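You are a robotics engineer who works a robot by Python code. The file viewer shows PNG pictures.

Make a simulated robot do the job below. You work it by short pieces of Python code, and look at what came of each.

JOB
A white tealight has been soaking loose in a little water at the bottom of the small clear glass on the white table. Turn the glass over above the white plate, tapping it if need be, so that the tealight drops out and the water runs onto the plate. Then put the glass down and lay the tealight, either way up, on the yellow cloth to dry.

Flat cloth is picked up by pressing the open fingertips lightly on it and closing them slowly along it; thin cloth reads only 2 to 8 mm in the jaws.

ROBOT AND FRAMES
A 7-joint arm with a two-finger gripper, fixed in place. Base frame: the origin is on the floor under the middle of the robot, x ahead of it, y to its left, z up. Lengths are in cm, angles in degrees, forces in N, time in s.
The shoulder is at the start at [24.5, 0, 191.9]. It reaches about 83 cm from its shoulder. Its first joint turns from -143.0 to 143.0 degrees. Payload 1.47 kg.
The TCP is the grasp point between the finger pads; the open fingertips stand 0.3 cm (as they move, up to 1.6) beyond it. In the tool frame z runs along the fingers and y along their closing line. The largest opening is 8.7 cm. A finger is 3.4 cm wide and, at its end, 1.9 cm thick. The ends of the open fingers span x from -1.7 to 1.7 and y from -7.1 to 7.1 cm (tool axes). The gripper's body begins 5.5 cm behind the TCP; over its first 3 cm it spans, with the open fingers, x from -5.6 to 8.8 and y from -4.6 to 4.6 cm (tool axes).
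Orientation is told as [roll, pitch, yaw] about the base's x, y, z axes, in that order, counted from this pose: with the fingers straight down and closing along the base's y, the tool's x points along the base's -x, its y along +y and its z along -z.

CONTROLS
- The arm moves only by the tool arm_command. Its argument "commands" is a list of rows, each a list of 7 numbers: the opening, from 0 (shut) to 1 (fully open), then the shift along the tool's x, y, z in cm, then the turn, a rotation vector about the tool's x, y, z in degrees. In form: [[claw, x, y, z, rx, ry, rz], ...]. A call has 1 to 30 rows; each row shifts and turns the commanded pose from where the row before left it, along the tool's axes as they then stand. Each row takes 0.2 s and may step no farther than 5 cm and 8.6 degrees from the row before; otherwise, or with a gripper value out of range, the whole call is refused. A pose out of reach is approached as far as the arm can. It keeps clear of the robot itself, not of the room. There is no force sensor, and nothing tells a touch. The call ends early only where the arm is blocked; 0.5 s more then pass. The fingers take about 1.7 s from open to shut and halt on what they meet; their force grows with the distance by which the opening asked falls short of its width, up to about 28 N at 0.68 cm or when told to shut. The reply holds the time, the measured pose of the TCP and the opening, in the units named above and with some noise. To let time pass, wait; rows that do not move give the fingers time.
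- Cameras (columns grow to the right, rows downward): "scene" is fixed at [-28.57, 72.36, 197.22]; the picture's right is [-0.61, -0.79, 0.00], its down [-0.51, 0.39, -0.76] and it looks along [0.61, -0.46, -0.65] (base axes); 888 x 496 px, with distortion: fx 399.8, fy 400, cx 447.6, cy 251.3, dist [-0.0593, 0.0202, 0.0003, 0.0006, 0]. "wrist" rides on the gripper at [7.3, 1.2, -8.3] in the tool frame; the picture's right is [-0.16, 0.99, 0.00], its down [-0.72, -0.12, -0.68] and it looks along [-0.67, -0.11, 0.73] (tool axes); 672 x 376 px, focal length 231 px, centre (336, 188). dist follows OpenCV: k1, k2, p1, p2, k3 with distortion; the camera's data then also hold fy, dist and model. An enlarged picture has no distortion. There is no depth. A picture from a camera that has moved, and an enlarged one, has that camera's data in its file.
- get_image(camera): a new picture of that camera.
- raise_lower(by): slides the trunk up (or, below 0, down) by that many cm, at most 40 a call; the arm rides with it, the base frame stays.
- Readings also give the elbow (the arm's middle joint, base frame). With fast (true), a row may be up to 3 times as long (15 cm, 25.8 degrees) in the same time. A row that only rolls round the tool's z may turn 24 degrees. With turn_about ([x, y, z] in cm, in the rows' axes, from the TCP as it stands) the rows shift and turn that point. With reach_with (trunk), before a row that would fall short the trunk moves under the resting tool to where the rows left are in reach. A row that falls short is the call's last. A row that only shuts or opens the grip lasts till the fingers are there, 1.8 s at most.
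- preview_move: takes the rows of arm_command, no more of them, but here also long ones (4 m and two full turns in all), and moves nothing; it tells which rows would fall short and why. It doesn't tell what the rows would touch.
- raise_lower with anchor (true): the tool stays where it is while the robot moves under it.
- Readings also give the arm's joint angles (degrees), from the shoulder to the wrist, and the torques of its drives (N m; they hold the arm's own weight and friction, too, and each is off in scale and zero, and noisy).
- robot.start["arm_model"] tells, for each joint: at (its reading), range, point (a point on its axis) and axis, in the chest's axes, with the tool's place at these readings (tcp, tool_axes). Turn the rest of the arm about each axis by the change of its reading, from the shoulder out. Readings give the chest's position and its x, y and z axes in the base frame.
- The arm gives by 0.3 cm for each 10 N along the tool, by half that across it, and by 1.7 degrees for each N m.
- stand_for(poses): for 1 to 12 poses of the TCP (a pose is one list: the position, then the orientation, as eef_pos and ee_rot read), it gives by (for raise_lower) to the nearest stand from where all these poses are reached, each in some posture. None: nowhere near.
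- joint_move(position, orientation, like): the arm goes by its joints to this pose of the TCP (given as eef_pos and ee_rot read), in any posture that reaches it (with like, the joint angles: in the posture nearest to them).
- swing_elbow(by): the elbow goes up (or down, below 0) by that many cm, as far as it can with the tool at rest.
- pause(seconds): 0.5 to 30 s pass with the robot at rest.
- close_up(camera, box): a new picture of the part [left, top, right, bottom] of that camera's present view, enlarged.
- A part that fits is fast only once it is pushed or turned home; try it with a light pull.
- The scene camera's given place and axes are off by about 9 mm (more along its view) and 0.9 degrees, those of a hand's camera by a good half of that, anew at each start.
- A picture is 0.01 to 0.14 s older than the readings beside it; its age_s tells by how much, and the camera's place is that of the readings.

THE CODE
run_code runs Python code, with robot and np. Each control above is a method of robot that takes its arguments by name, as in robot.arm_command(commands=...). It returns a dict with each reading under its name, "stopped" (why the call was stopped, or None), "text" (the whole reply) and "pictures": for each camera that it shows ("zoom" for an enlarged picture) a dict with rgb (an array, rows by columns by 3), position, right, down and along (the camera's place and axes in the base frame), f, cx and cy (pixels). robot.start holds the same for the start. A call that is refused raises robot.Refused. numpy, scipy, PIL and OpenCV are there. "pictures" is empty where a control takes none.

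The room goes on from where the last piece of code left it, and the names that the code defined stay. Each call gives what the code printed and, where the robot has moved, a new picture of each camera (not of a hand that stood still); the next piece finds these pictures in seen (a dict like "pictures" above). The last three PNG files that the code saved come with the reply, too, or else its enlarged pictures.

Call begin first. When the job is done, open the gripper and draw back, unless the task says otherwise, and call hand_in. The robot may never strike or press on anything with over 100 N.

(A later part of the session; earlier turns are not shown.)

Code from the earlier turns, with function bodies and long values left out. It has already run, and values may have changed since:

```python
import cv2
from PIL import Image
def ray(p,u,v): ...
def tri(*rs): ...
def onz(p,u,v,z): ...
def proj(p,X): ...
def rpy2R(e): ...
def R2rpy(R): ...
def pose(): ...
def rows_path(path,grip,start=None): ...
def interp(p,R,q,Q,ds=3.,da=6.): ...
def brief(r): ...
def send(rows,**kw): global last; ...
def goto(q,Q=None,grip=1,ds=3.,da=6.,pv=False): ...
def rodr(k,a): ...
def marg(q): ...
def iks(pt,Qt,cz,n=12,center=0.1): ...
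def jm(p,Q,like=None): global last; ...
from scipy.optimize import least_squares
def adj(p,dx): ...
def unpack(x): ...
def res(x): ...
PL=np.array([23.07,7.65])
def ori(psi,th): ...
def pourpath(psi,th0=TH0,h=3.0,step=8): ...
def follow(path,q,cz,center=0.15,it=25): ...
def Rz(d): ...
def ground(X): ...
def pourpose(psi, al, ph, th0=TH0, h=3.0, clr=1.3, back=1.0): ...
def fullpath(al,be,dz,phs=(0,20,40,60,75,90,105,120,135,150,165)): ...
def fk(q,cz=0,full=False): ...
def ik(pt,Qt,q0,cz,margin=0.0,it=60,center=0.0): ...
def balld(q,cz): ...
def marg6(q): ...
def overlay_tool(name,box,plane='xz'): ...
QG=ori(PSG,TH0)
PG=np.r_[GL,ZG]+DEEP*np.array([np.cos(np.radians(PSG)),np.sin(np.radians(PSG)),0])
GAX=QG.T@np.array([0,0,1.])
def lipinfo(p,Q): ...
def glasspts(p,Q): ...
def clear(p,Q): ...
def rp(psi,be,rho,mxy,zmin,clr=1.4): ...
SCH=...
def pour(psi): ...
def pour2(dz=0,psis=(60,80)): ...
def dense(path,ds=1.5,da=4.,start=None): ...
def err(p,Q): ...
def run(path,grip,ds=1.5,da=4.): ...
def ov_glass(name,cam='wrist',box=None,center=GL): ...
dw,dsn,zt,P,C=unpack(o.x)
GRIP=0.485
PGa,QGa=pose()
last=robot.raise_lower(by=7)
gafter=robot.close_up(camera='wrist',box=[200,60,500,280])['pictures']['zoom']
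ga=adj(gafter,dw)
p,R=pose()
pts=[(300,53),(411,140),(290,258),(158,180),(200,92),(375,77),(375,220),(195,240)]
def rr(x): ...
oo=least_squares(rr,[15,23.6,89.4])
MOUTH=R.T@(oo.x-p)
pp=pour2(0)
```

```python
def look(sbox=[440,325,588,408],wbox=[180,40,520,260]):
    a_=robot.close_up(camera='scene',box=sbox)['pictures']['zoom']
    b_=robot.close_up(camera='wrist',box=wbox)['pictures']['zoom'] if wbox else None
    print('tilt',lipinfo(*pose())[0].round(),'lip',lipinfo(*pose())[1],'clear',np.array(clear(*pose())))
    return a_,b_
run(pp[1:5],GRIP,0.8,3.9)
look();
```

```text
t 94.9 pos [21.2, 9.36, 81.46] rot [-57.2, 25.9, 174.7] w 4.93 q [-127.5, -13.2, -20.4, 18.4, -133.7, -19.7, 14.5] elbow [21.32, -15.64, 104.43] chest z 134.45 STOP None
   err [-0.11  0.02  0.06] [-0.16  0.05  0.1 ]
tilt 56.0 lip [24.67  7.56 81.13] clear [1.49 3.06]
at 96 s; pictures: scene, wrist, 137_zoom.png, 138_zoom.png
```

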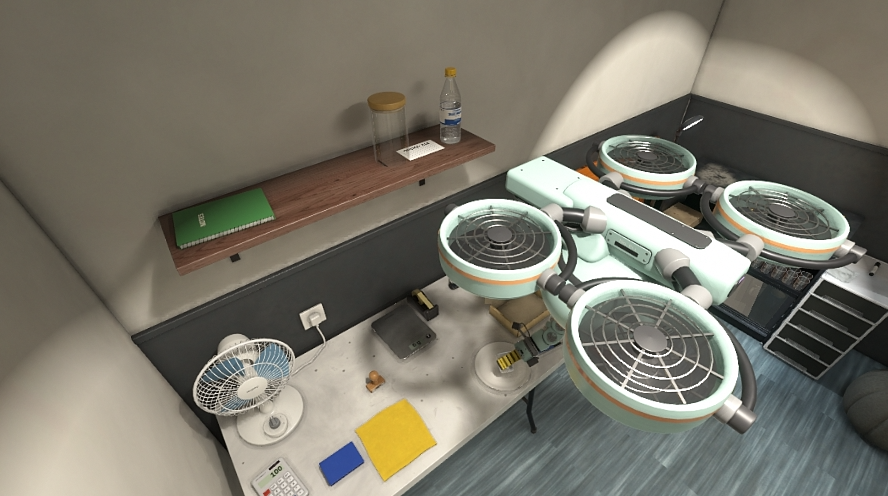

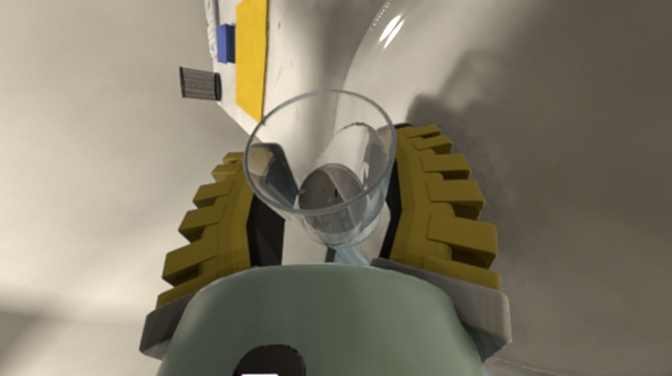

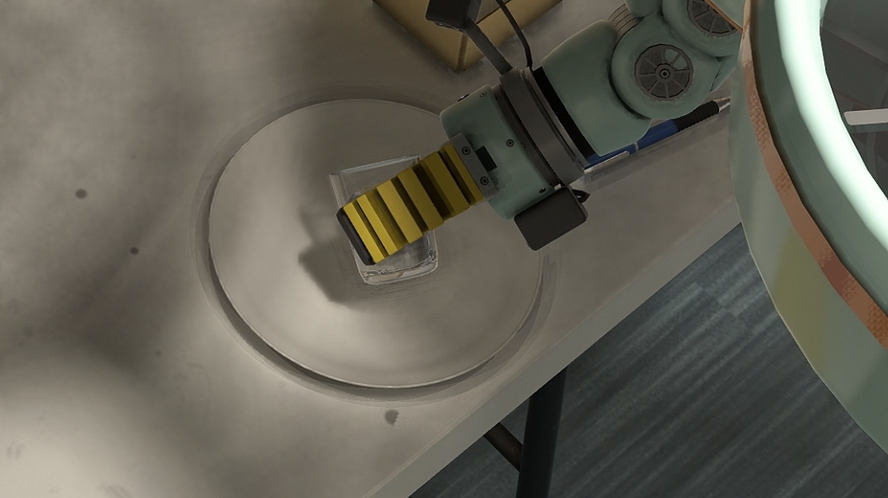

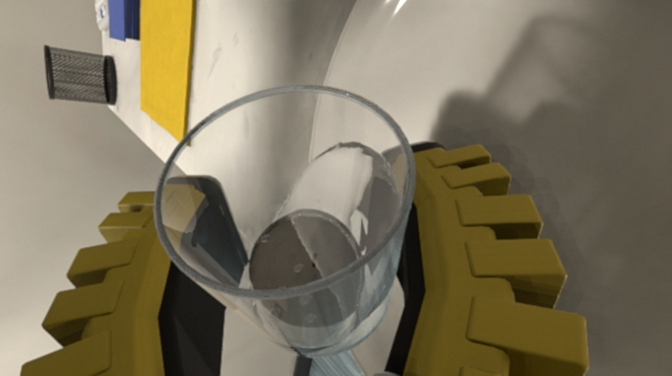

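```python
run(pp[5:8],GRIP,0.5,1.7)
last=robot.pause(seconds=1.0)
look();
```

```text
t 105.0 pos [21.08, 10.03, 81.21] rot [-59.3, -12.6, 157.8] w 4.93 q [-127.5, -14.1, -18.9, 19.5, -135.1, -17.0, 58.4] elbow [22.94, -15.57, 104.22] chest z 134.4 STOP None
   err [-0.   -0.14 -0.2 ] [ 0.02 -0.39 -0.16]
tilt 93.0 lip [23.23  8.1  78.62] clear [1.21 3.92]
at 107 s; pictures: scene, wrist, 142_zoom.png, 143_zoom.png
```

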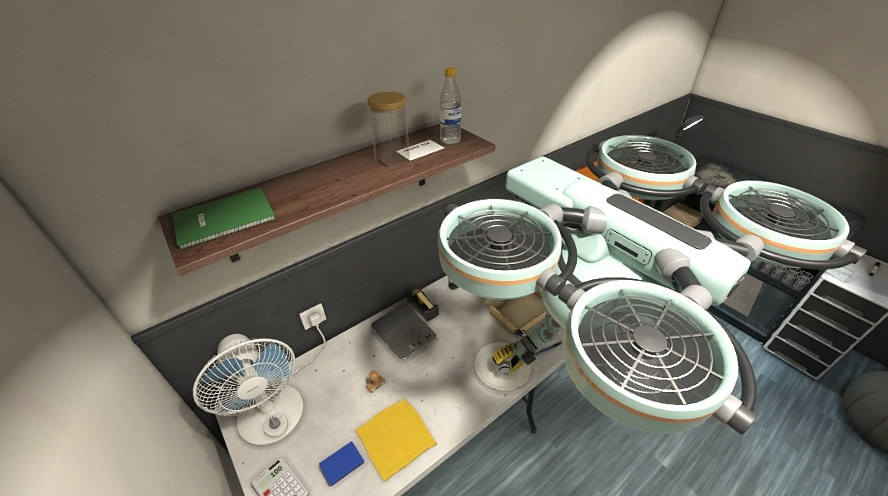

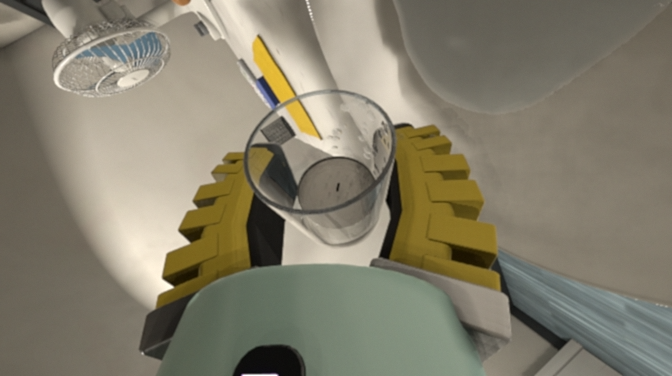

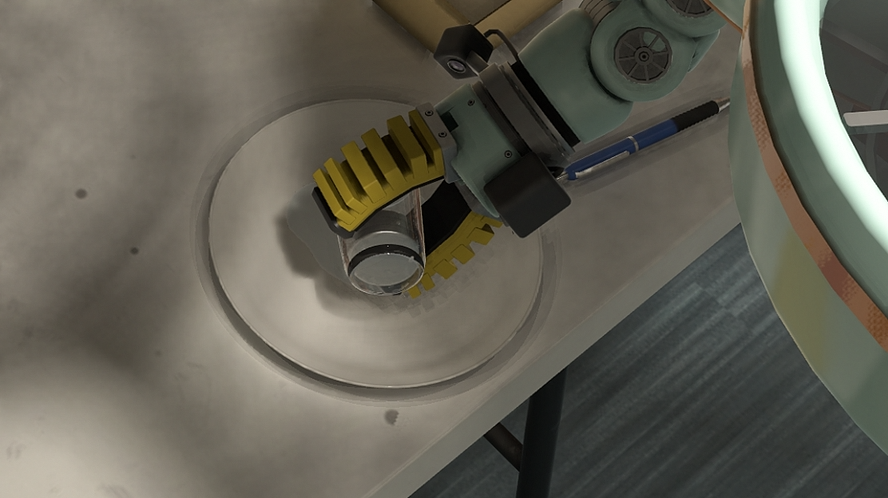

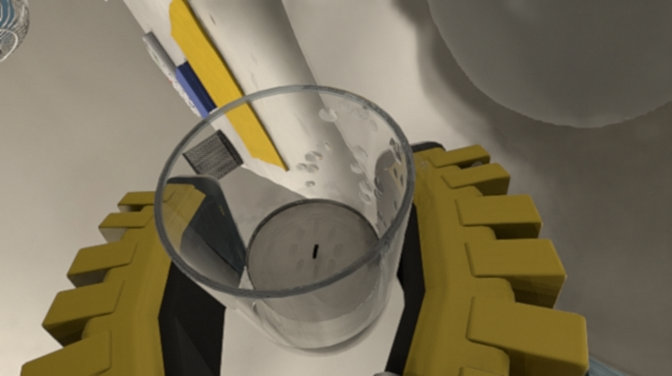

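```python
run(pp[8:10],GRIP,0.5,1.7)
last=robot.pause(seconds=1.0)
look();
```

```text
t 111.4 pos [21.59, 10.63, 81.27] rot [-52.1, -38.3, 144.5] w 4.93 q [-125.6, -14.8, -16.0, 19.9, -138.2, -15.4, 92.3] elbow [24.23, -15.77, 104.15] chest z 134.58 STOP None
   err [-0.11  0.15  0.07] [ 0.18 -0.01  0.24]
tilt 116.0 lip [22.53  9.24 77.78] clear [1.65 3.15]
at 112 s; pictures: scene, wrist, 147_zoom.png, 148_zoom.png
```

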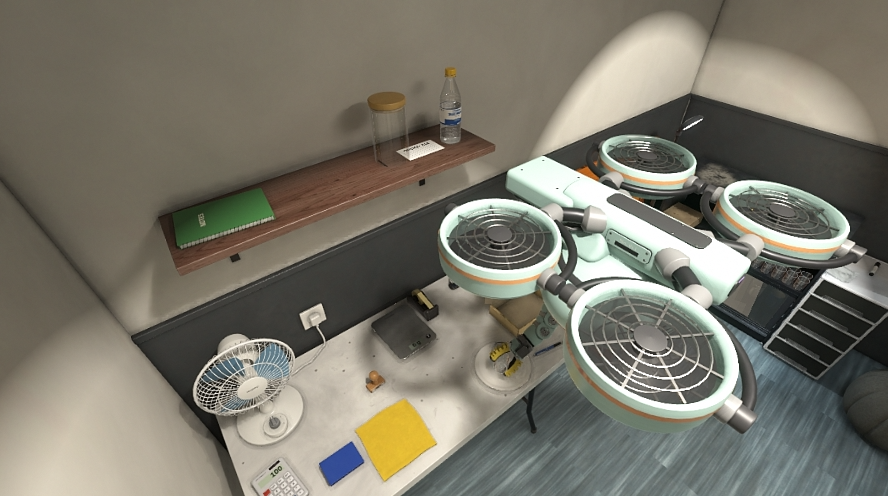

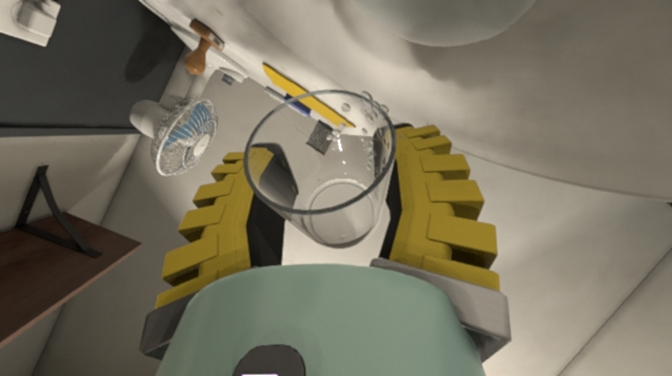

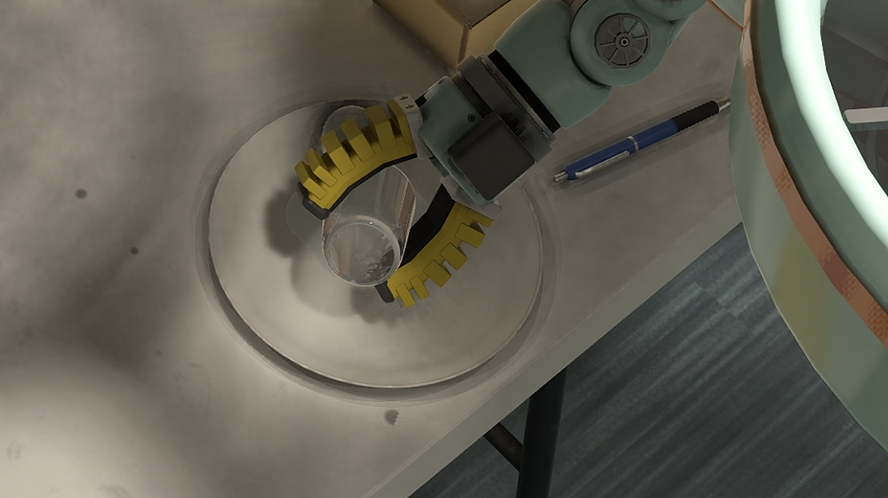

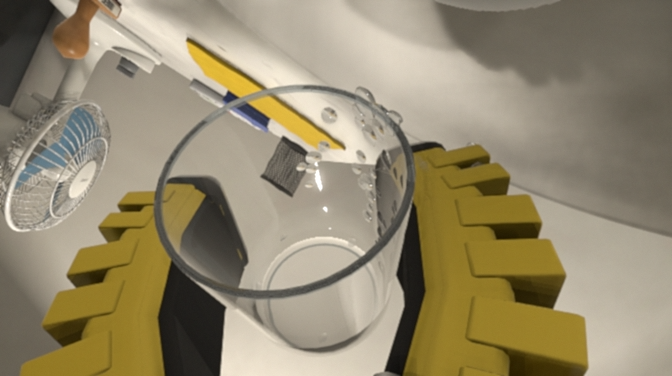

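```python
zs=adj(seen['zoom'],dsn) if 'zoom' in seen and False else adj(robot.close_up(camera='scene',box=[440,325,588,408])['pictures']['zoom'],dsn)
print(onz(zs,346,128,76.3))
up=[2.5,2.5,2.5,2.3,1.5,0.6,0.3]
path=[(pp[9+i][0]+[0,0,u_],pp[9+i][1]) for i,u_ in enumerate(up)]
print(robot.preview_move(commands=rows_path(path,GRIP))['text'])
run(path[:1],GRIP,0.7,3)
run(path[1:],GRIP,0.8,3.5)
last=robot.pause(seconds=3.0)
look();
```

```text
[29.53  3.68 76.3 ]
every row is in reach
t 113.6 pos [21.76, 10.57, 83.59] rot [-51.9, -38.2, 144.3] w 4.93 q [-127.8, -16.5, -19.9, 22.4, -141.9, -13.9, 89.0] elbow [23.88, -16.65, 106.05] chest z 134.58 STOP None
   err [ 0.06  0.09 -0.11] [-0.01  0.    0.17]
t 118.6 pos [23.62, 9.39, 87.0] rot [-5.5, -88.2, 85.2] w 4.93 q [-135.8, -11.8, -14.7, 12.9, -144.7, -30.8, 153.5] elbow [26.33, -15.44, 102.15] chest z 134.38 STOP None
   err [ 0.13 -0.11 -0.05] [ 0.17 -0.21 -0.3 ]
tilt 160.0 lip [23.92 10.61 83.33] clear [1.65 8.63]
at 122 s; pictures: scene, wrist, 150_zoom.png, 155_zoom.png, 156_zoom.png
```

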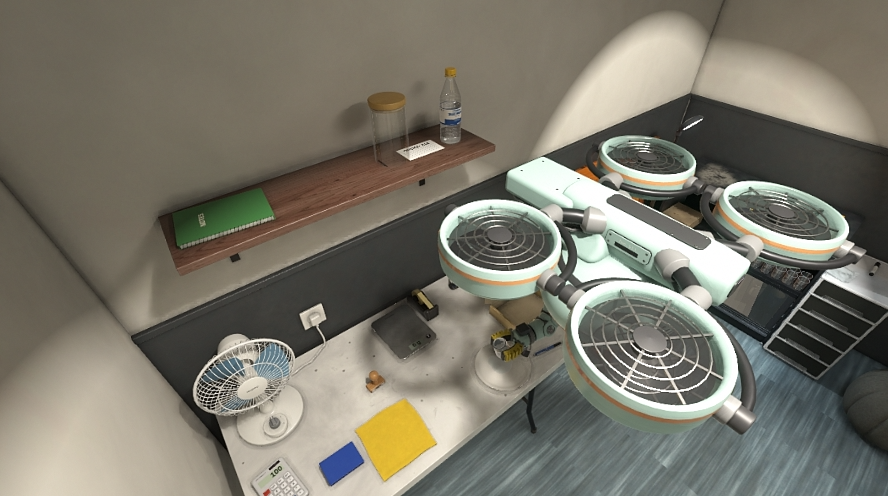

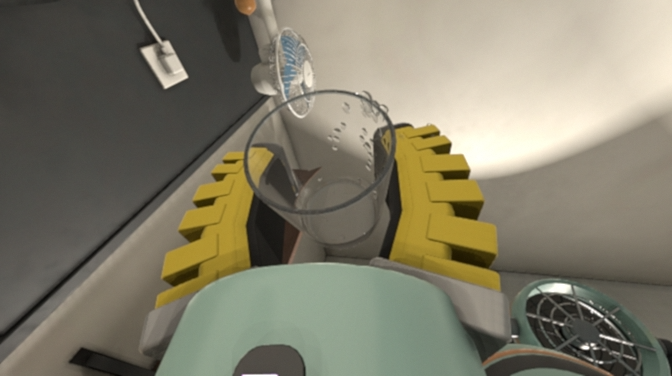

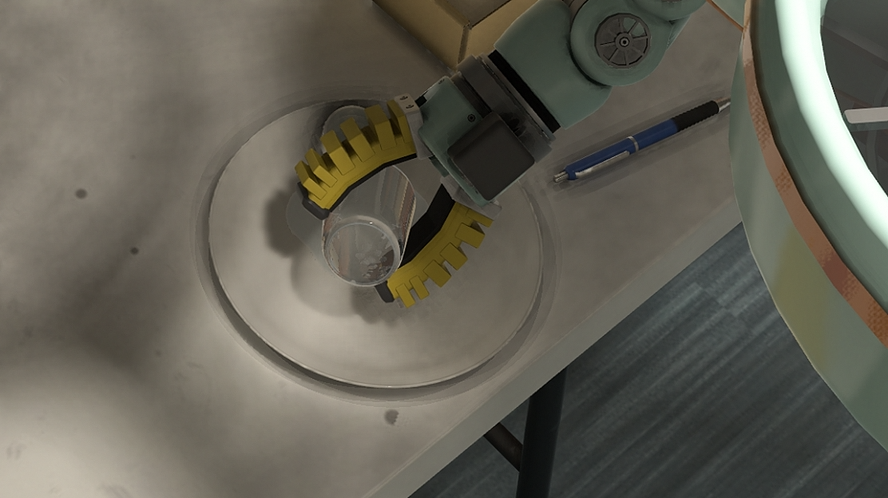

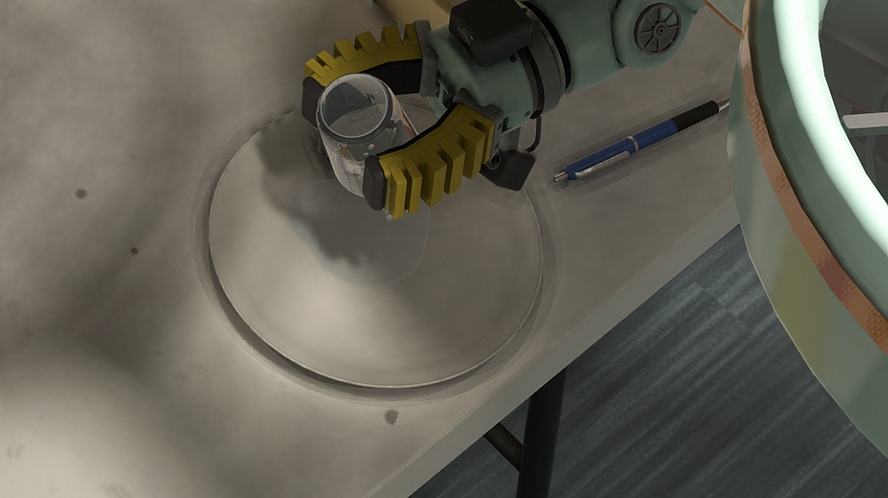

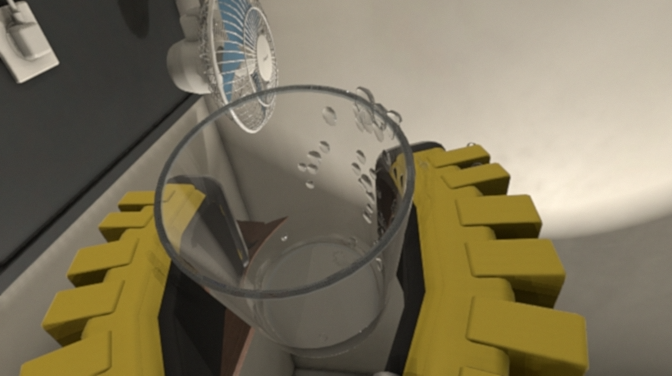

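```python
back=path[::-1][1:]+[(np.r_[p_[:2],max(p_[2]+2.5,84) if i<3 else 84.3],Q_) if i>0 else (np.r_[p_[:2],85],Q_) for i,(p_,Q_) in list(enumerate(pp[:9]))[::-1]]
back=[(np.r_[p_[:2],min(p_[2],85) if i>5 else p_[2]],Q_) for i,(p_,Q_) in enumerate(back)]
print([round(b_[0][2],1) for b_ in back])
print(robot.preview_move(commands=rows_path(back,GRIP))['text'])
run(back,GRIP,1.0,4)
look();
```

```text
[np.float64(86.1), np.float64(85.4), np.float64(84.6), np.float64(84.1), np.float64(83.9), np.float64(83.7), np.float64(84.3), np.float64(84.3), np.float64(84.3), np.float64(84.3), np.float64(84.3), np.float64(84.3), np.float64(85.0), np.float64(85.0), np.float64(85.0)]
every row is in reach
t 133.6 pos [23.68, 8.21, 85.12] rot [-0.5, 71.6, -120.7] w 4.93 q [-114.0, -14.9, -20.9, 17.6, -150.3, -22.8, -34.4] elbow [18.53, -16.61, 105.36] chest z 134.35 STOP None
   err [ 0.05 -0.17  0.12] [-0.27  0.34 -0.23]
tilt 0.0 lip [25.57  9.68 88.13] clear [6.46 6.99]
at 134 s; pictures: scene, wrist, 161_zoom.png, 162_zoom.png
```

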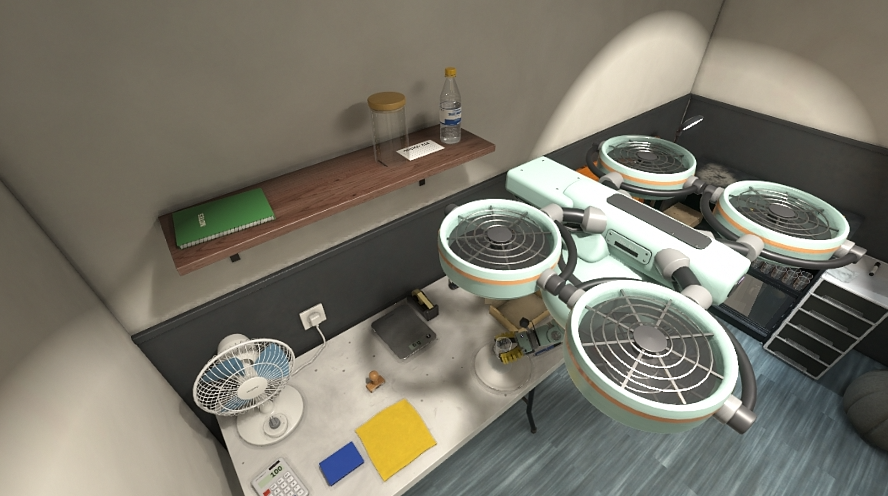

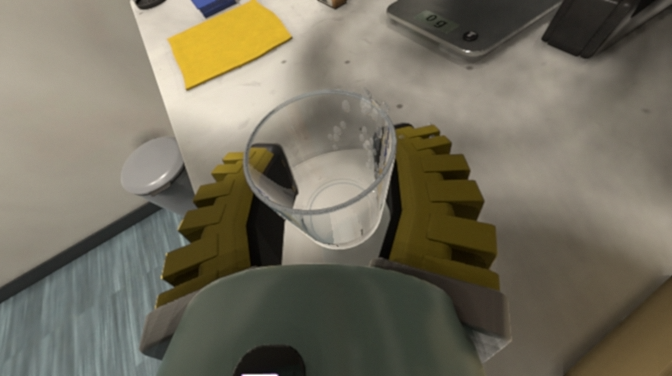

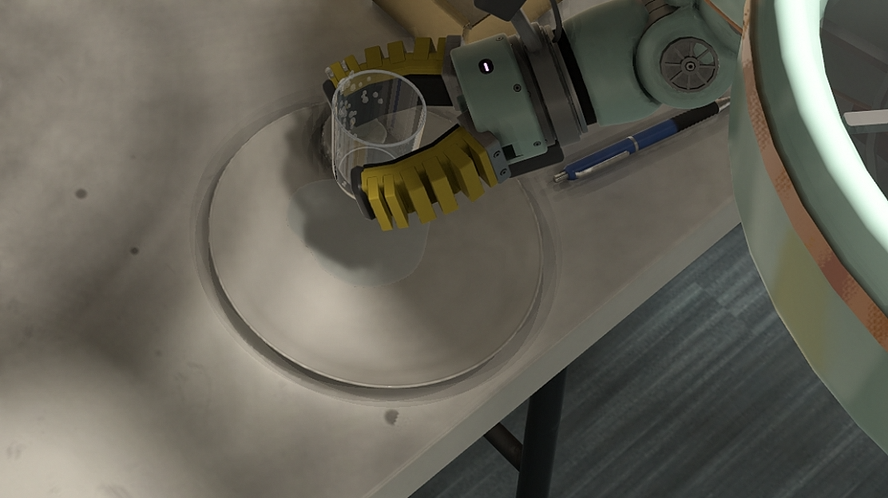

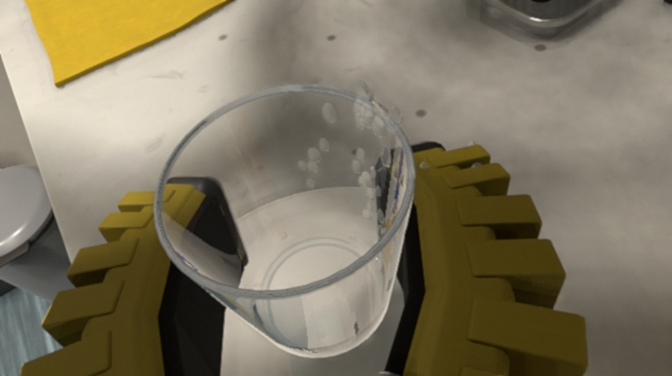

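```python
PD=np.array([15.6,24.4,PGa[2]]);print(PGa)
print(robot.preview_move(commands=rows_path([(PD+[0,0,8.8],QGa)],GRIP))['text'])
run([(PD+[0,0,8.8],QGa)],GRIP,1.0,2.5)
last=robot.raise_lower(by=-7.3);brief(last)
look([440,355,588,438]);
```

```text
[14.93 23.66 77.29]
every row is in reach
t 137.9 pos [15.39, 24.62, 86.25] rot [0.3, 72.4, -134.2] w 4.93 q [-97.5, -0.8, -22.8, 8.4, -133.6, -29.2, -51.6] elbow [9.57, 0.88, 103.47] chest z 134.38 STOP None
   err [-0.21  0.22  0.16] [ 0.15 -0.28  0.41]
t 139.3 pos [15.29, 24.79, 78.9] rot [0.3, 72.3, -134.4] w 4.93 q [-98.3, -0.5, -22.7, 8.2, -132.4, -29.4, -51.5] elbow [9.68, 1.18, 96.01] chest z 127.18 STOP None
tilt 0.0 lip [12.57 23.34 81.92] clear [2.68 1.47]
at 139 s; pictures: scene, wrist, 167_zoom.png, 168_zoom.png
```

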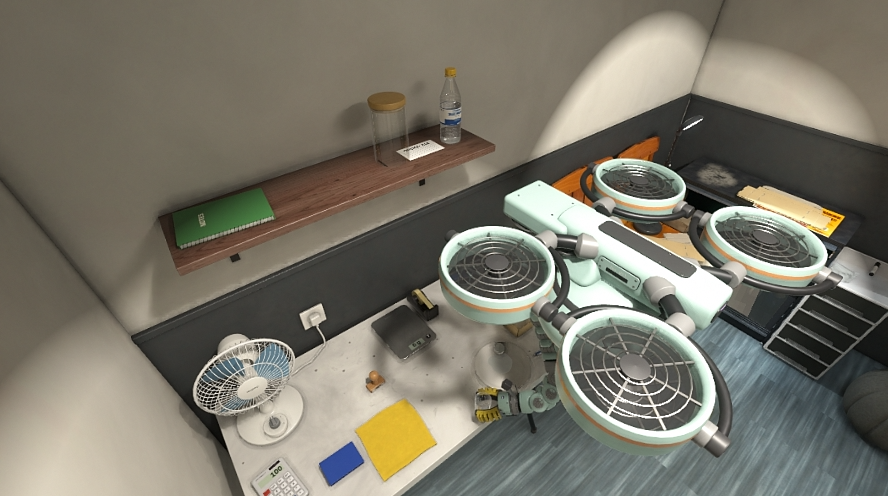

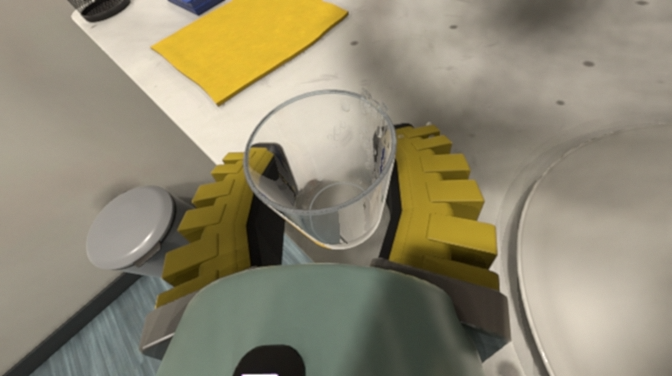

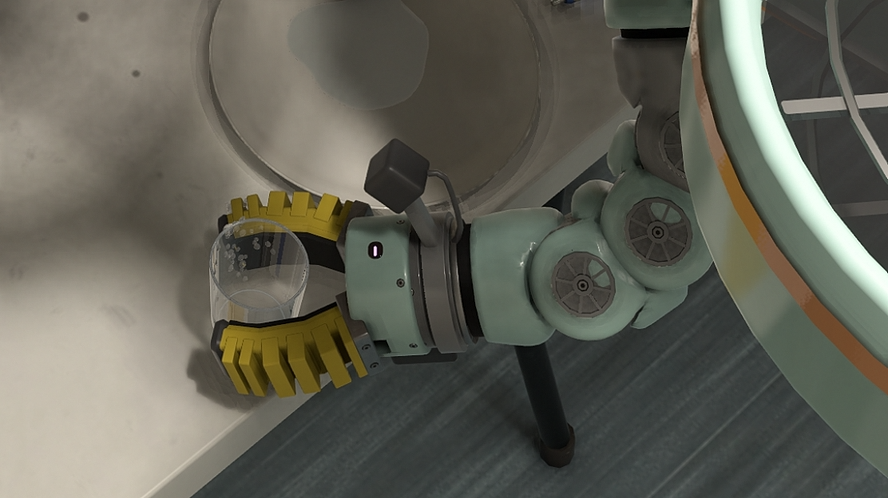

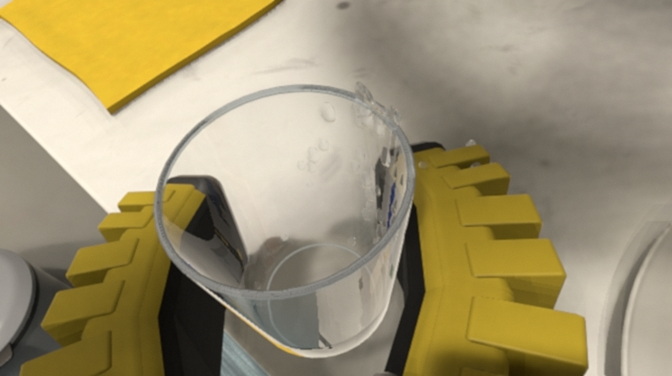

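```python
PD=np.array([15.7,24.6,PGa[2]])
run([(PD+[0,0,0.5],QGa)],GRIP,0.4,2);print(last['joint torques'])
run([(PD+[0,0,-0.05],QGa)],GRIP,0.2,2);print(last['joint torques'])
look([440,355,588,438],[200,60,500,280]);
```

```text
t 140.4 pos [15.76, 24.44, 77.84] rot [0.3, 72.1, -134.6] w 4.93 q [-97.2, 0.1, -21.9, 6.9, -130.7, -29.8, -48.3] elbow [9.82, 1.76, 95.42] chest z 127.18 STOP None
   err [ 0.06 -0.16  0.05] [-0.06 -0.07  0.01]
[-0.13, 4.79, -4.7, 2.79, -1.73, -0.78, -0.07]
t 141.4 pos [15.61, 24.71, 77.19] rot [0.3, 72.0, -134.3] w 4.93 q [-96.3, 1.0, -21.5, 5.6, -129.4, -30.3, -46.0] elbow [10.07, 2.75, 95.55] chest z 127.19 STOP None
   err [-0.09  0.11 -0.05] [-0.14  0.    0.31]
[0.5, 2.16, -4.49, 0.2, -1.18, 0.3, -0.07]
tilt 0.0 lip [13.35 26.47 80.22] clear [ 0.96 -0.23]
at 141 s; pictures: scene, wrist, 172_zoom.png, 173_zoom.png
```

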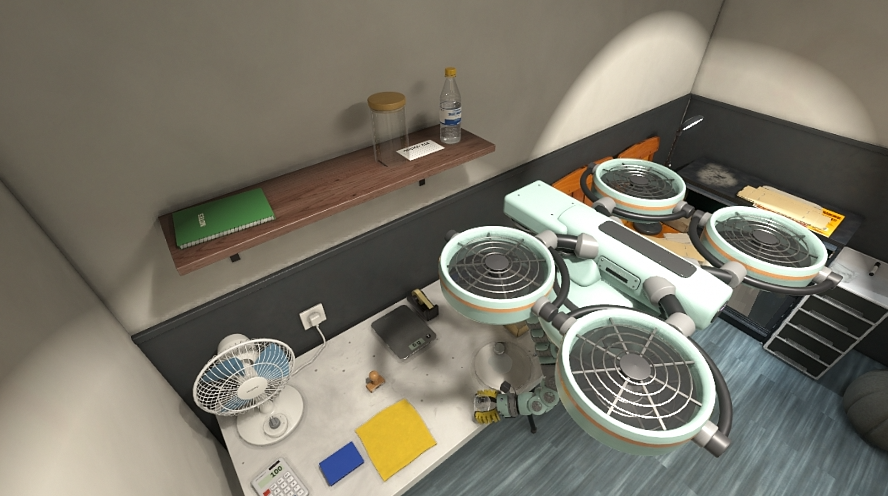

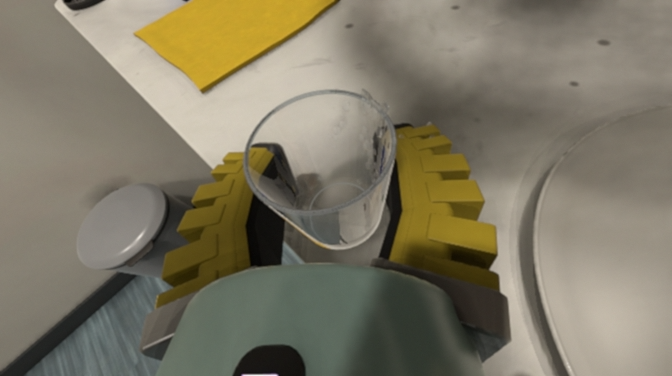

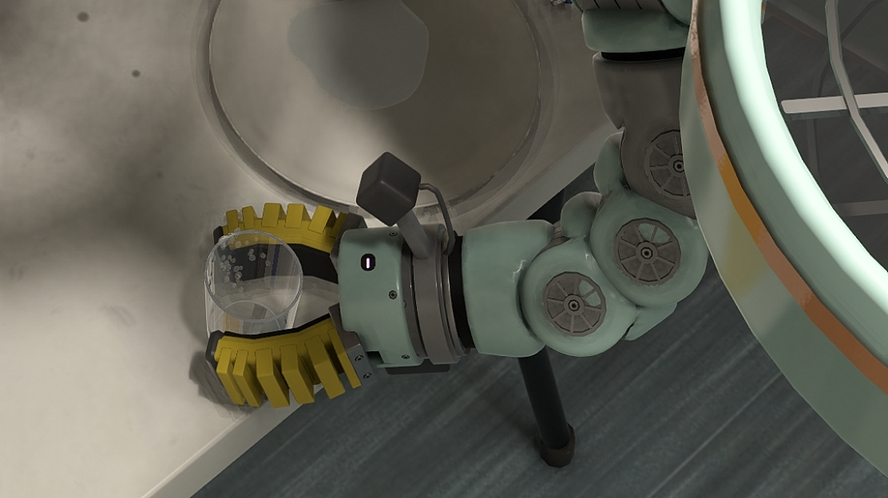

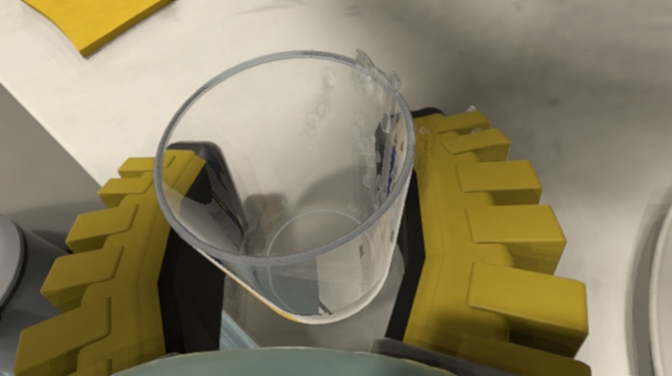

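```python
send([[g,0,0,0,0,0,0] for g in (0.53,0.57,0.61,0.66,0.72,0.8,0.9,0.9,0.9)])
p,R=pose()
run([(p-2*R[:,2]+[0,0,0.3],R),(p-6.5*R[:,2]+[0,0,1.0],R)],0.9,0.7,2)
look([440,340,588,423],[200,40,500,260]);
```

```text
t 144.2 pos [15.66, 24.67, 77.23] rot [-0.3, 72.2, -135.1] w 7.83 q [-96.3, 1.1, -21.3, 5.4, -129.3, -30.4, -45.2] elbow [10.08, 2.38, 95.3] chest z 127.18 STOP None
t 146.9 pos [11.15, 20.3, 80.17] rot [-0.3, 72.2, -135.0] w 7.83 q [-99.9, 0.4, -26.1, 4.6, -131.9, -34.4, -45.9] elbow [7.31, -0.23, 97.79] chest z 127.18 STOP None
   err [-0.15  0.02 -0.05] [-0.  -0.   0.1]
tilt 0.0 lip [ 9.9  17.58 83.19] clear [3.95 2.75]
at 147 s; pictures: scene, wrist, 177_zoom.png, 178_zoom.png
```

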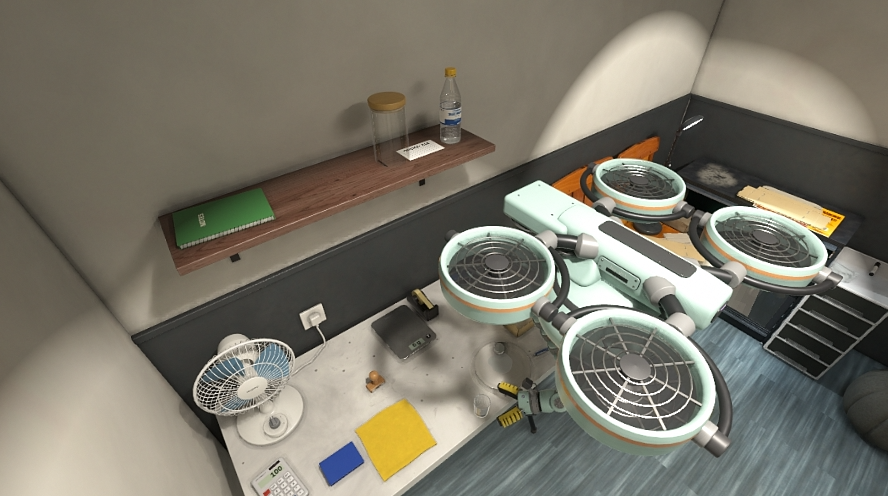

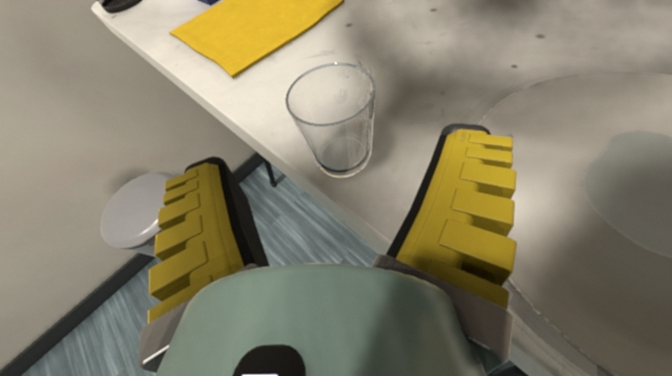

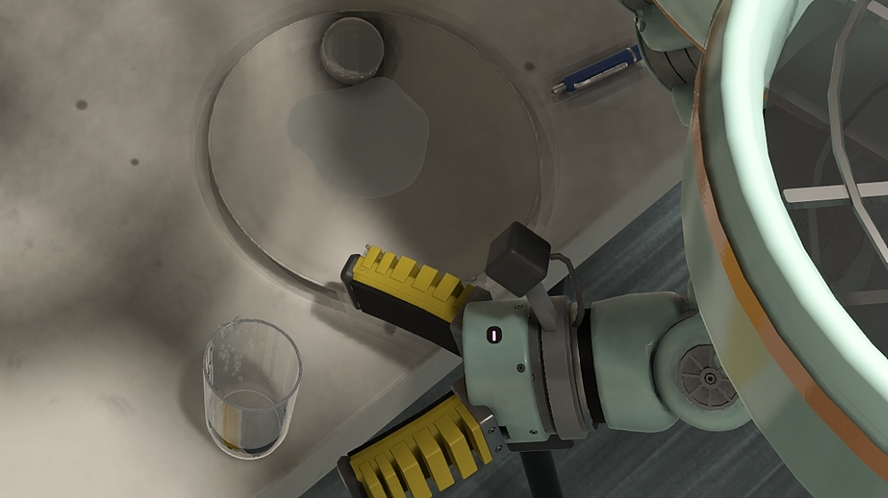

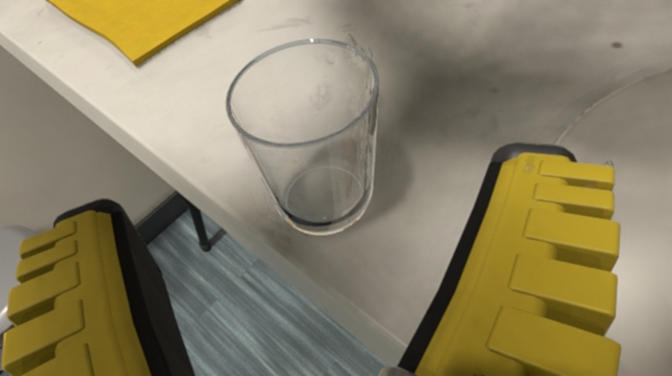

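```python
st=robot.close_up(camera='scene',box=[440,320,588,403])['pictures']['zoom']
last=robot.raise_lower(by=20);brief(last)
TL=np.array([29.2,3.7,76.5]);CL=np.array([25.3,50.9,74.3])
QT=ori(-33,76)@Rz(180)
print(R2rpy(QT),QT)
for cz in (140,143,146,149,152):
    so=iks(TL+[0,0,0.5],QT,cz,n=16,center=0.15)
    print(cz,*[f'{q.round()} m{marg(q):.0f} b{balld(q,cz):.0f}' for q in so[:4]],sep=' | ')
for xy in ((25,51),(25,48)):
 for cz in (105,110,115,120,125):
    so=iks([*xy,77],ori(90,88)@Rz(180),cz,n=8,center=0.15)
    print(xy,cz,*[f'{q.round()} m{marg(q):.0f} b{balld(q,cz):.0f}' for q in so[:3]],sep=' | ')
```

```text
t 149.9 pos [11.3, 20.17, 100.24] rot [-0.6, 72.2, -135.2] w 7.83 q [-98.7, 0.1, -26.3, 4.6, -133.4, -34.3, -46.0] elbow [7.73, -0.37, 117.33] chest z 147.06 STOP None
[  0. -14. -33.] [[-0.81  0.54  0.2 ]
 [ 0.53  0.84 -0.13]
 [-0.24 -0.   -0.97]]
140 | [-68. -11.  -6.  24. -26. -22. 106.] m38 b9 | [-36. -12. -11.  24. -37. -18.  76.] m35 b8 | [ 17. -15. -12.  23. -29. -11.  19.] m26 b6 | [ 34. -16. -11.  24. -18. -10.  -5.] m23 b7
143 | [-74.  -9.  -3.  21. -22. -20. 116.] m44 b9 | [-25. -11.  -9.  20. -39. -14.  75.] m40 b8 | [ 33. -14.  -8.  20. -22.  -8.   7.] m31 b7 | [ 70. -15.  -3.  20.  11.  -8. -51.] m27 b9
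146 | [-73.  -7.  -2.  16. -24. -17. 120.] m51 b10 | [ 45. -11.  -5.  15. -17.  -5.  -3.] m38 b8 | [ 91. -12.   0.  16.  35.  -7. -90.] m35 b10 | [   8.  -10.   -7.   15.  134.    8. -123.] m30 b8
149 | [-13.  -5.  -6.   9. -65.  -8. 103.] m58 b9 | [ -6.  -5.  -6.   9. 111.   7. -80.] m53 b9 | [-55.  -4.  -4.  10. -40. -11. 122.] m50 b10 | [ 57.  -8.  -3.   9.  56.  -0. -84.] m48 b9
152
(25, 51) | 105 | [-103.   29.    9.    4.    1.  -33.   -5.] m17 b8
(25, 51) | 110 | [-85.  29.  -3.   1.  -0. -29.   1.] m25 b10
(25, 51) | 115
(25, 51) | 120
(25, 51) | 125
(25, 48) | 105 | [-50.  31. -27.   1.   2. -31.  13.] m17 b13 | [-52.  28. -26.   5.  -6. -34.  11.] m14 b13 | [-128.   33.   26.   -1.   -6.  -29.  -14.] m13 b4
(25, 48) | 110 | [-53.  28. -24.   1.  -4. -29.  12.] m23 b13 | [-56.  24. -23.   6. -12. -33.   8.] m18 b12 | [-115.   22.   18.   10.   14.  -36.   -5.] m10 b8
(25, 48) | 115 | [-65.  23. -17.   6. -12. -31.   5.] m25 b12 | [ 119.  -24.   19.   -3.  -11.   29. -172.] m0 b12
(25, 48) | 120 | [-83.  23.  -4.   3.  -3. -26.   2.] m39 b10 | [-95.  23.   4.   3.   3. -26.  -2.] m38 b9
(25, 48) | 125
at 150 s; pictures: scene, wrist, 180_zoom.png
```

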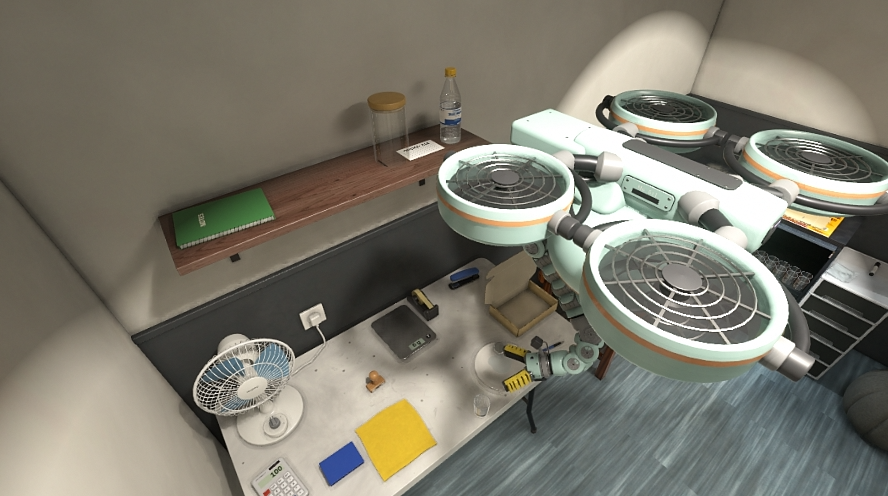

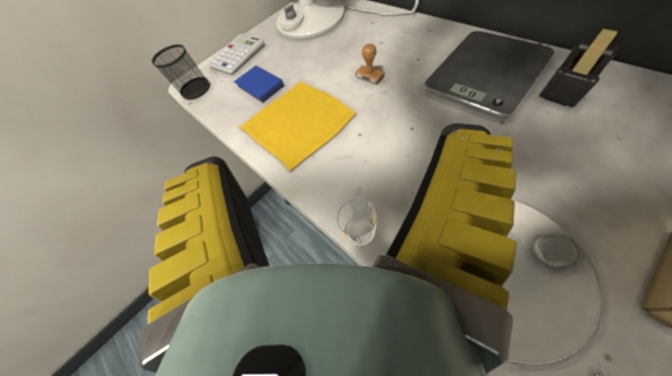

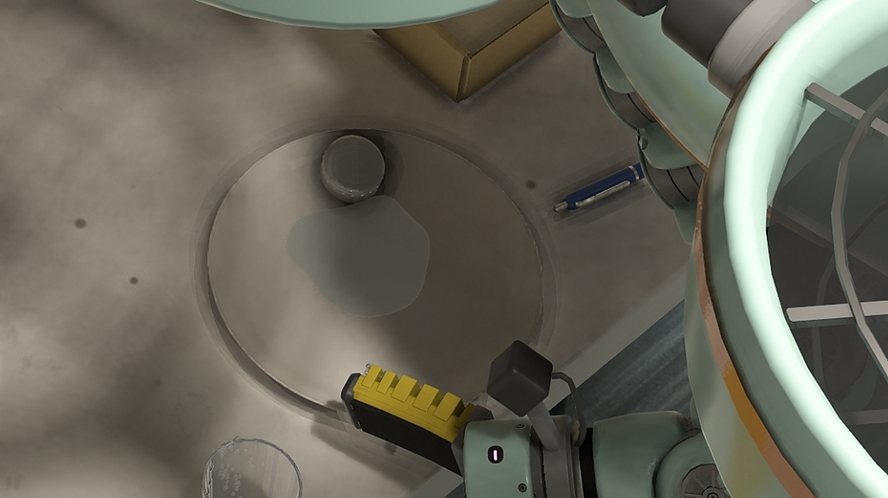

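```python
t0v=robot.close_up(camera='wrist',box=[490,205,620,290])['pictures']['zoom']
Image.fromarray(t0v['rgb']).save('t0.png')
last=robot.raise_lower(by=22);brief(last)
cz=last['chest position'][2]
tgt=TL+[0,0,cz-146]-1.0*QT[:,2]
q,e,a_=ik(tgt,QT,[-73,-7,-2,16,-24,-17,120],cz,center=0.1);print(tgt,q,e,a_)
jm(tgt,QT,like=q)
last=robot.raise_lower(by=-14);brief(last)
```

```text
t 153.0 pos [11.37, 20.21, 122.04] rot [-0.3, 72.2, -134.9] w 7.83 q [-92.8, -0.9, -26.8, 3.8, -139.3, -34.2, -45.4] elbow [7.56, -0.3, 139.4] chest z 168.91 STOP None
[ 29.     3.83 100.38] [-64.74  -7.38  -3.81  16.84 -27.97 -16.61 114.08] 6.717251448472289e-07 3.184566353678457e-06
t 157.0 pos [28.88, 3.84, 100.32] rot [0.0, -14.1, -33.2] w 7.83 q [-65.8, -7.0, -3.5, 16.3, -27.4, -16.4, 115.6] elbow [21.14, -2.87, 133.26] chest z 169.08 STOP None
t 159.2 pos [29.01, 3.95, 86.33] rot [0.0, -14.0, -33.1] w 7.83 q [-66.4, -7.2, -3.5, 16.6, -27.2, -16.6, 115.6] elbow [20.75, -3.06, 119.56] chest z 155.03 STOP None
at 159 s; pictures: scene, wrist, t0.png
```

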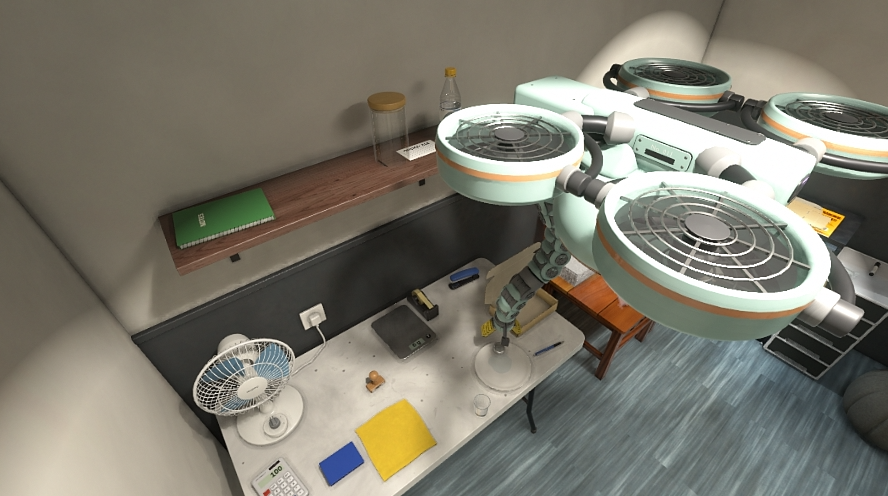

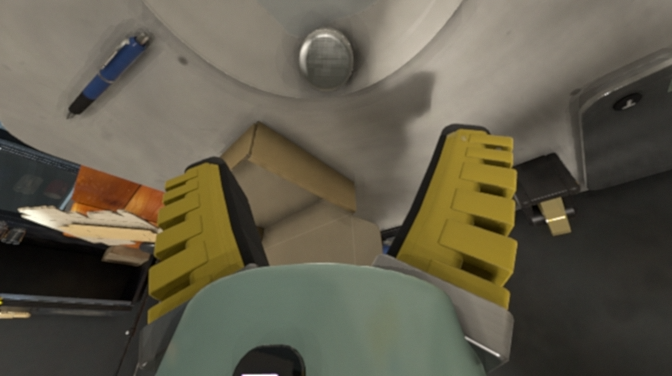

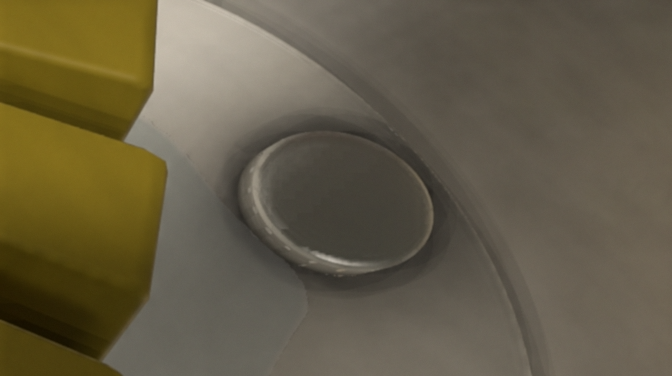

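```python
t1v=robot.close_up(camera='wrist',box=[255,15,405,100])['pictures']['zoom']
Image.fromarray(t1v['rgb']).save('t1.png')
goto([24.5,-2.5,86],[0,0,57],grip=0.9,pv=True)
run([(np.array([24.5,-2.5,86.]),rpy2R([0,0,57]))],0.9,2,6)
w=robot.get_image(camera='wrist')['pictures']['wrist'];u=proj(adj(w,dw),TL)[0];print(u)
t2v=robot.close_up(camera='wrist',box=[int(u[0]-65),int(u[1]-37),int(u[0]+65),int(u[1]+37)])['pictures']['zoom']
Image.fromarray(t2v['rgb']).save('t2.png')
t2w=robot.close_up(camera='wrist',box=[int(u[0]+65),int(u[1]-95),int(u[0]+405),int(u[1]+95)] if False else [200,40,600,265])['pictures']['zoom']
Image.fromarray(t2w['rgb']).save('t3.png')
```

```text
every row is in reach
t 162.9 pos [24.59, -2.72, 86.12] rot [0.0, -0.2, 57.4] w 7.83 q [-113.4, -11.8, -1.3, 17.7, -3.8, -11.8, 57.7] elbow [28.05, -10.47, 120.97] chest z 155.02 STOP None
   err [ 0.09 -0.22  0.12] [ 0.17 -0.11  0.4 ]
[343.92 175.71]
at 163 s; pictures: scene, wrist, t1.png, t2.png, t3.png
```

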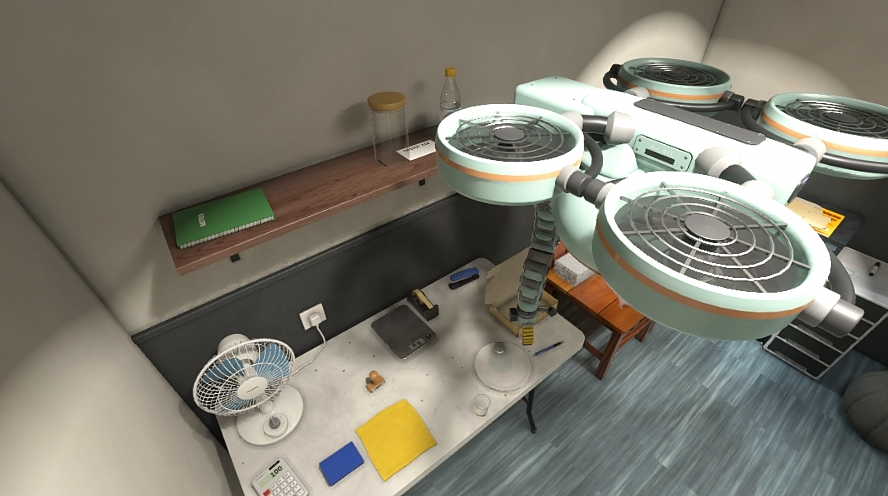

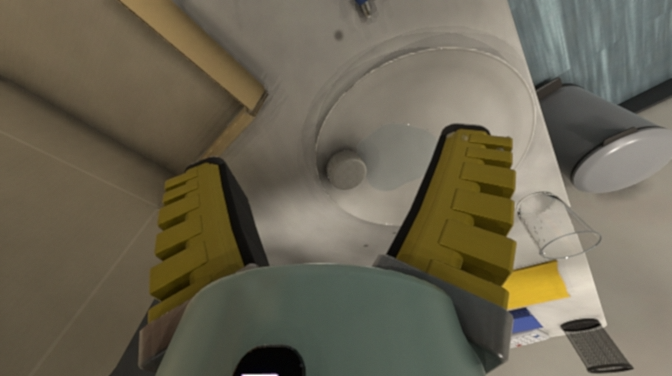

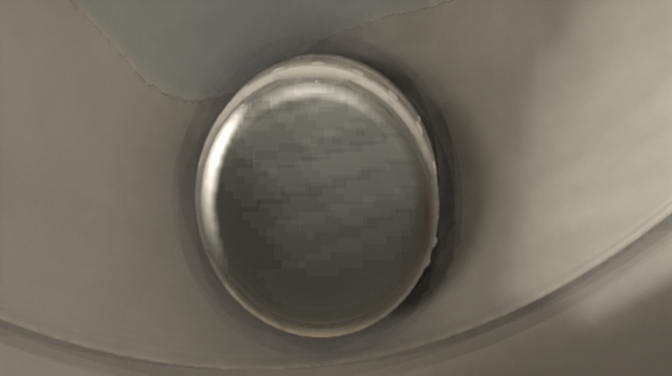

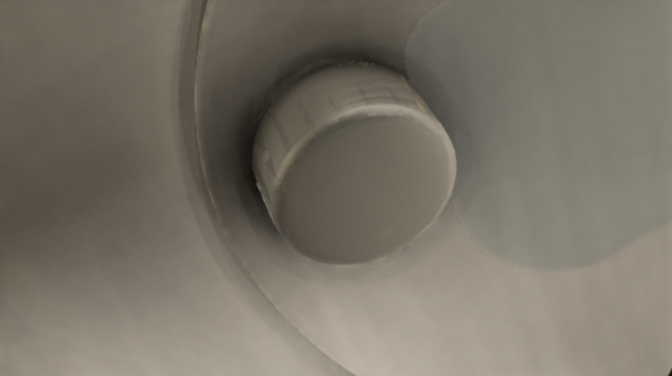

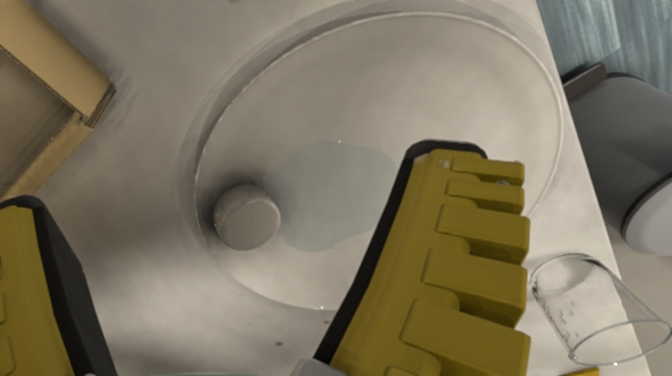

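```python
from scipy.spatial import ConvexHull
sil=[(adj(t1v,dw),[(318,54),(438,200),(325,337),(197,190),(235,100),(405,100),(410,290),(230,290)],1),
(adj(t2v,dw),[(350,62),(456,165),(340,265),(252,160),(285,92),(420,95),(420,228),(280,232)],1),
(adj(t0v,dw),[(320,131),(434,215),(340,276),(238,192),(395,152),(410,258),(270,250),(262,150)],1),
(adj(st,dsn),[(353,135),(385,167),(353,202),(321,168)],0.4)]
tt=np.radians(np.arange(0,360,6))
def cyl(x):
    n=np.array([x[3],x[4],1.]);n/=np.linalg.norm(n);e1=np.cross([0,1,0],n);e1/=np.linalg.norm(e1);e2=np.cross(n,e1)
    ring=np.outer(np.cos(tt),e1)+np.outer(np.sin(tt),e2)
    return x[:3]+(x[5]-0.12)*ring,x[:3]-0.12*n+x[5]*ring,x[:3]-x[6]*n+x[5]*ring,n
def rs(x):
    A,B,Cc,n=cyl(x);out=[]
    for cam,L,w_ in sil:
        h=ConvexHull(proj(cam,np.vstack([A,B,Cc])));sc=np.linalg.norm(x[:3]-cam['position'])/cam['f']
        out+=[w_*sc*(h.equations@np.r_[uv,1]).max() for uv in L]
    return np.r_[out,(x[5]-1.92)*0.5,(x[6]-1.6)*0.15]
oo=least_squares(rs,[29.1,3.7,76.5,-0.2,0.1,1.9,1.6]);xt=oo.x;print(xt,oo.fun)
A,B,Cc,nT=cyl(xt);print(nT,np.degrees(np.arccos(nT[2])),np.degrees(np.arctan2(-nT[1],-nT[0])))
bot=xt[:3]-xt[6]*nT;print('bottom',bot,np.linalg.norm(bot[:2]-PL),np.degrees(np.arctan2(*(bot[:2]-PL)[::-1])),Cc[:,2].min(),Cc[:,2].max())
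# puddle edge points
print(tri(ray(adj(t2v,dw),405,62),ray(adj(t1v,dw),190,101)))
ims=[]
for (cam,L,w_) in sil[:3]:
    im=np.ascontiguousarray(cam['rgb']).copy()
    for X,col in ((A,(255,0,0)),(Cc,(0,255,0))):
        for u in proj(cam,X): cv2.circle(im,(int(round(u[0])),int(round(u[1]))),1,col,-1)
    ims.append(im[:,170:500])
Image.fromarray(np.hstack(ims)).save('fit.png')
```

```text
[28.66  3.87 76.74 -0.32  0.18  1.92  1.56] [ 0.17 -0.02 -0.16 -0.04  0.02  0.04 -0.12 -0.14  0.07  0.02 -0.01 -0.03
  0.03  0.03 -0.07 -0.03  0.05  0.12 -0.01 -0.11  0.17 -0.01 -0.08  0.01
 -0.02  0.01  0.   -0.04  0.   -0.01]
[-0.3   0.17  0.94] 19.995335102600198 -28.934728902021305
bottom [29.13  3.61 75.28] 7.280234235973219 -33.700960766588196 74.62215085394415 75.93493436234816
(array([26.8 ,  3.02, 74.95]), [np.float64(0.11796359232172553), np.float64(0.11796359232172833)])
at 163 s; pictures: fit.png
```

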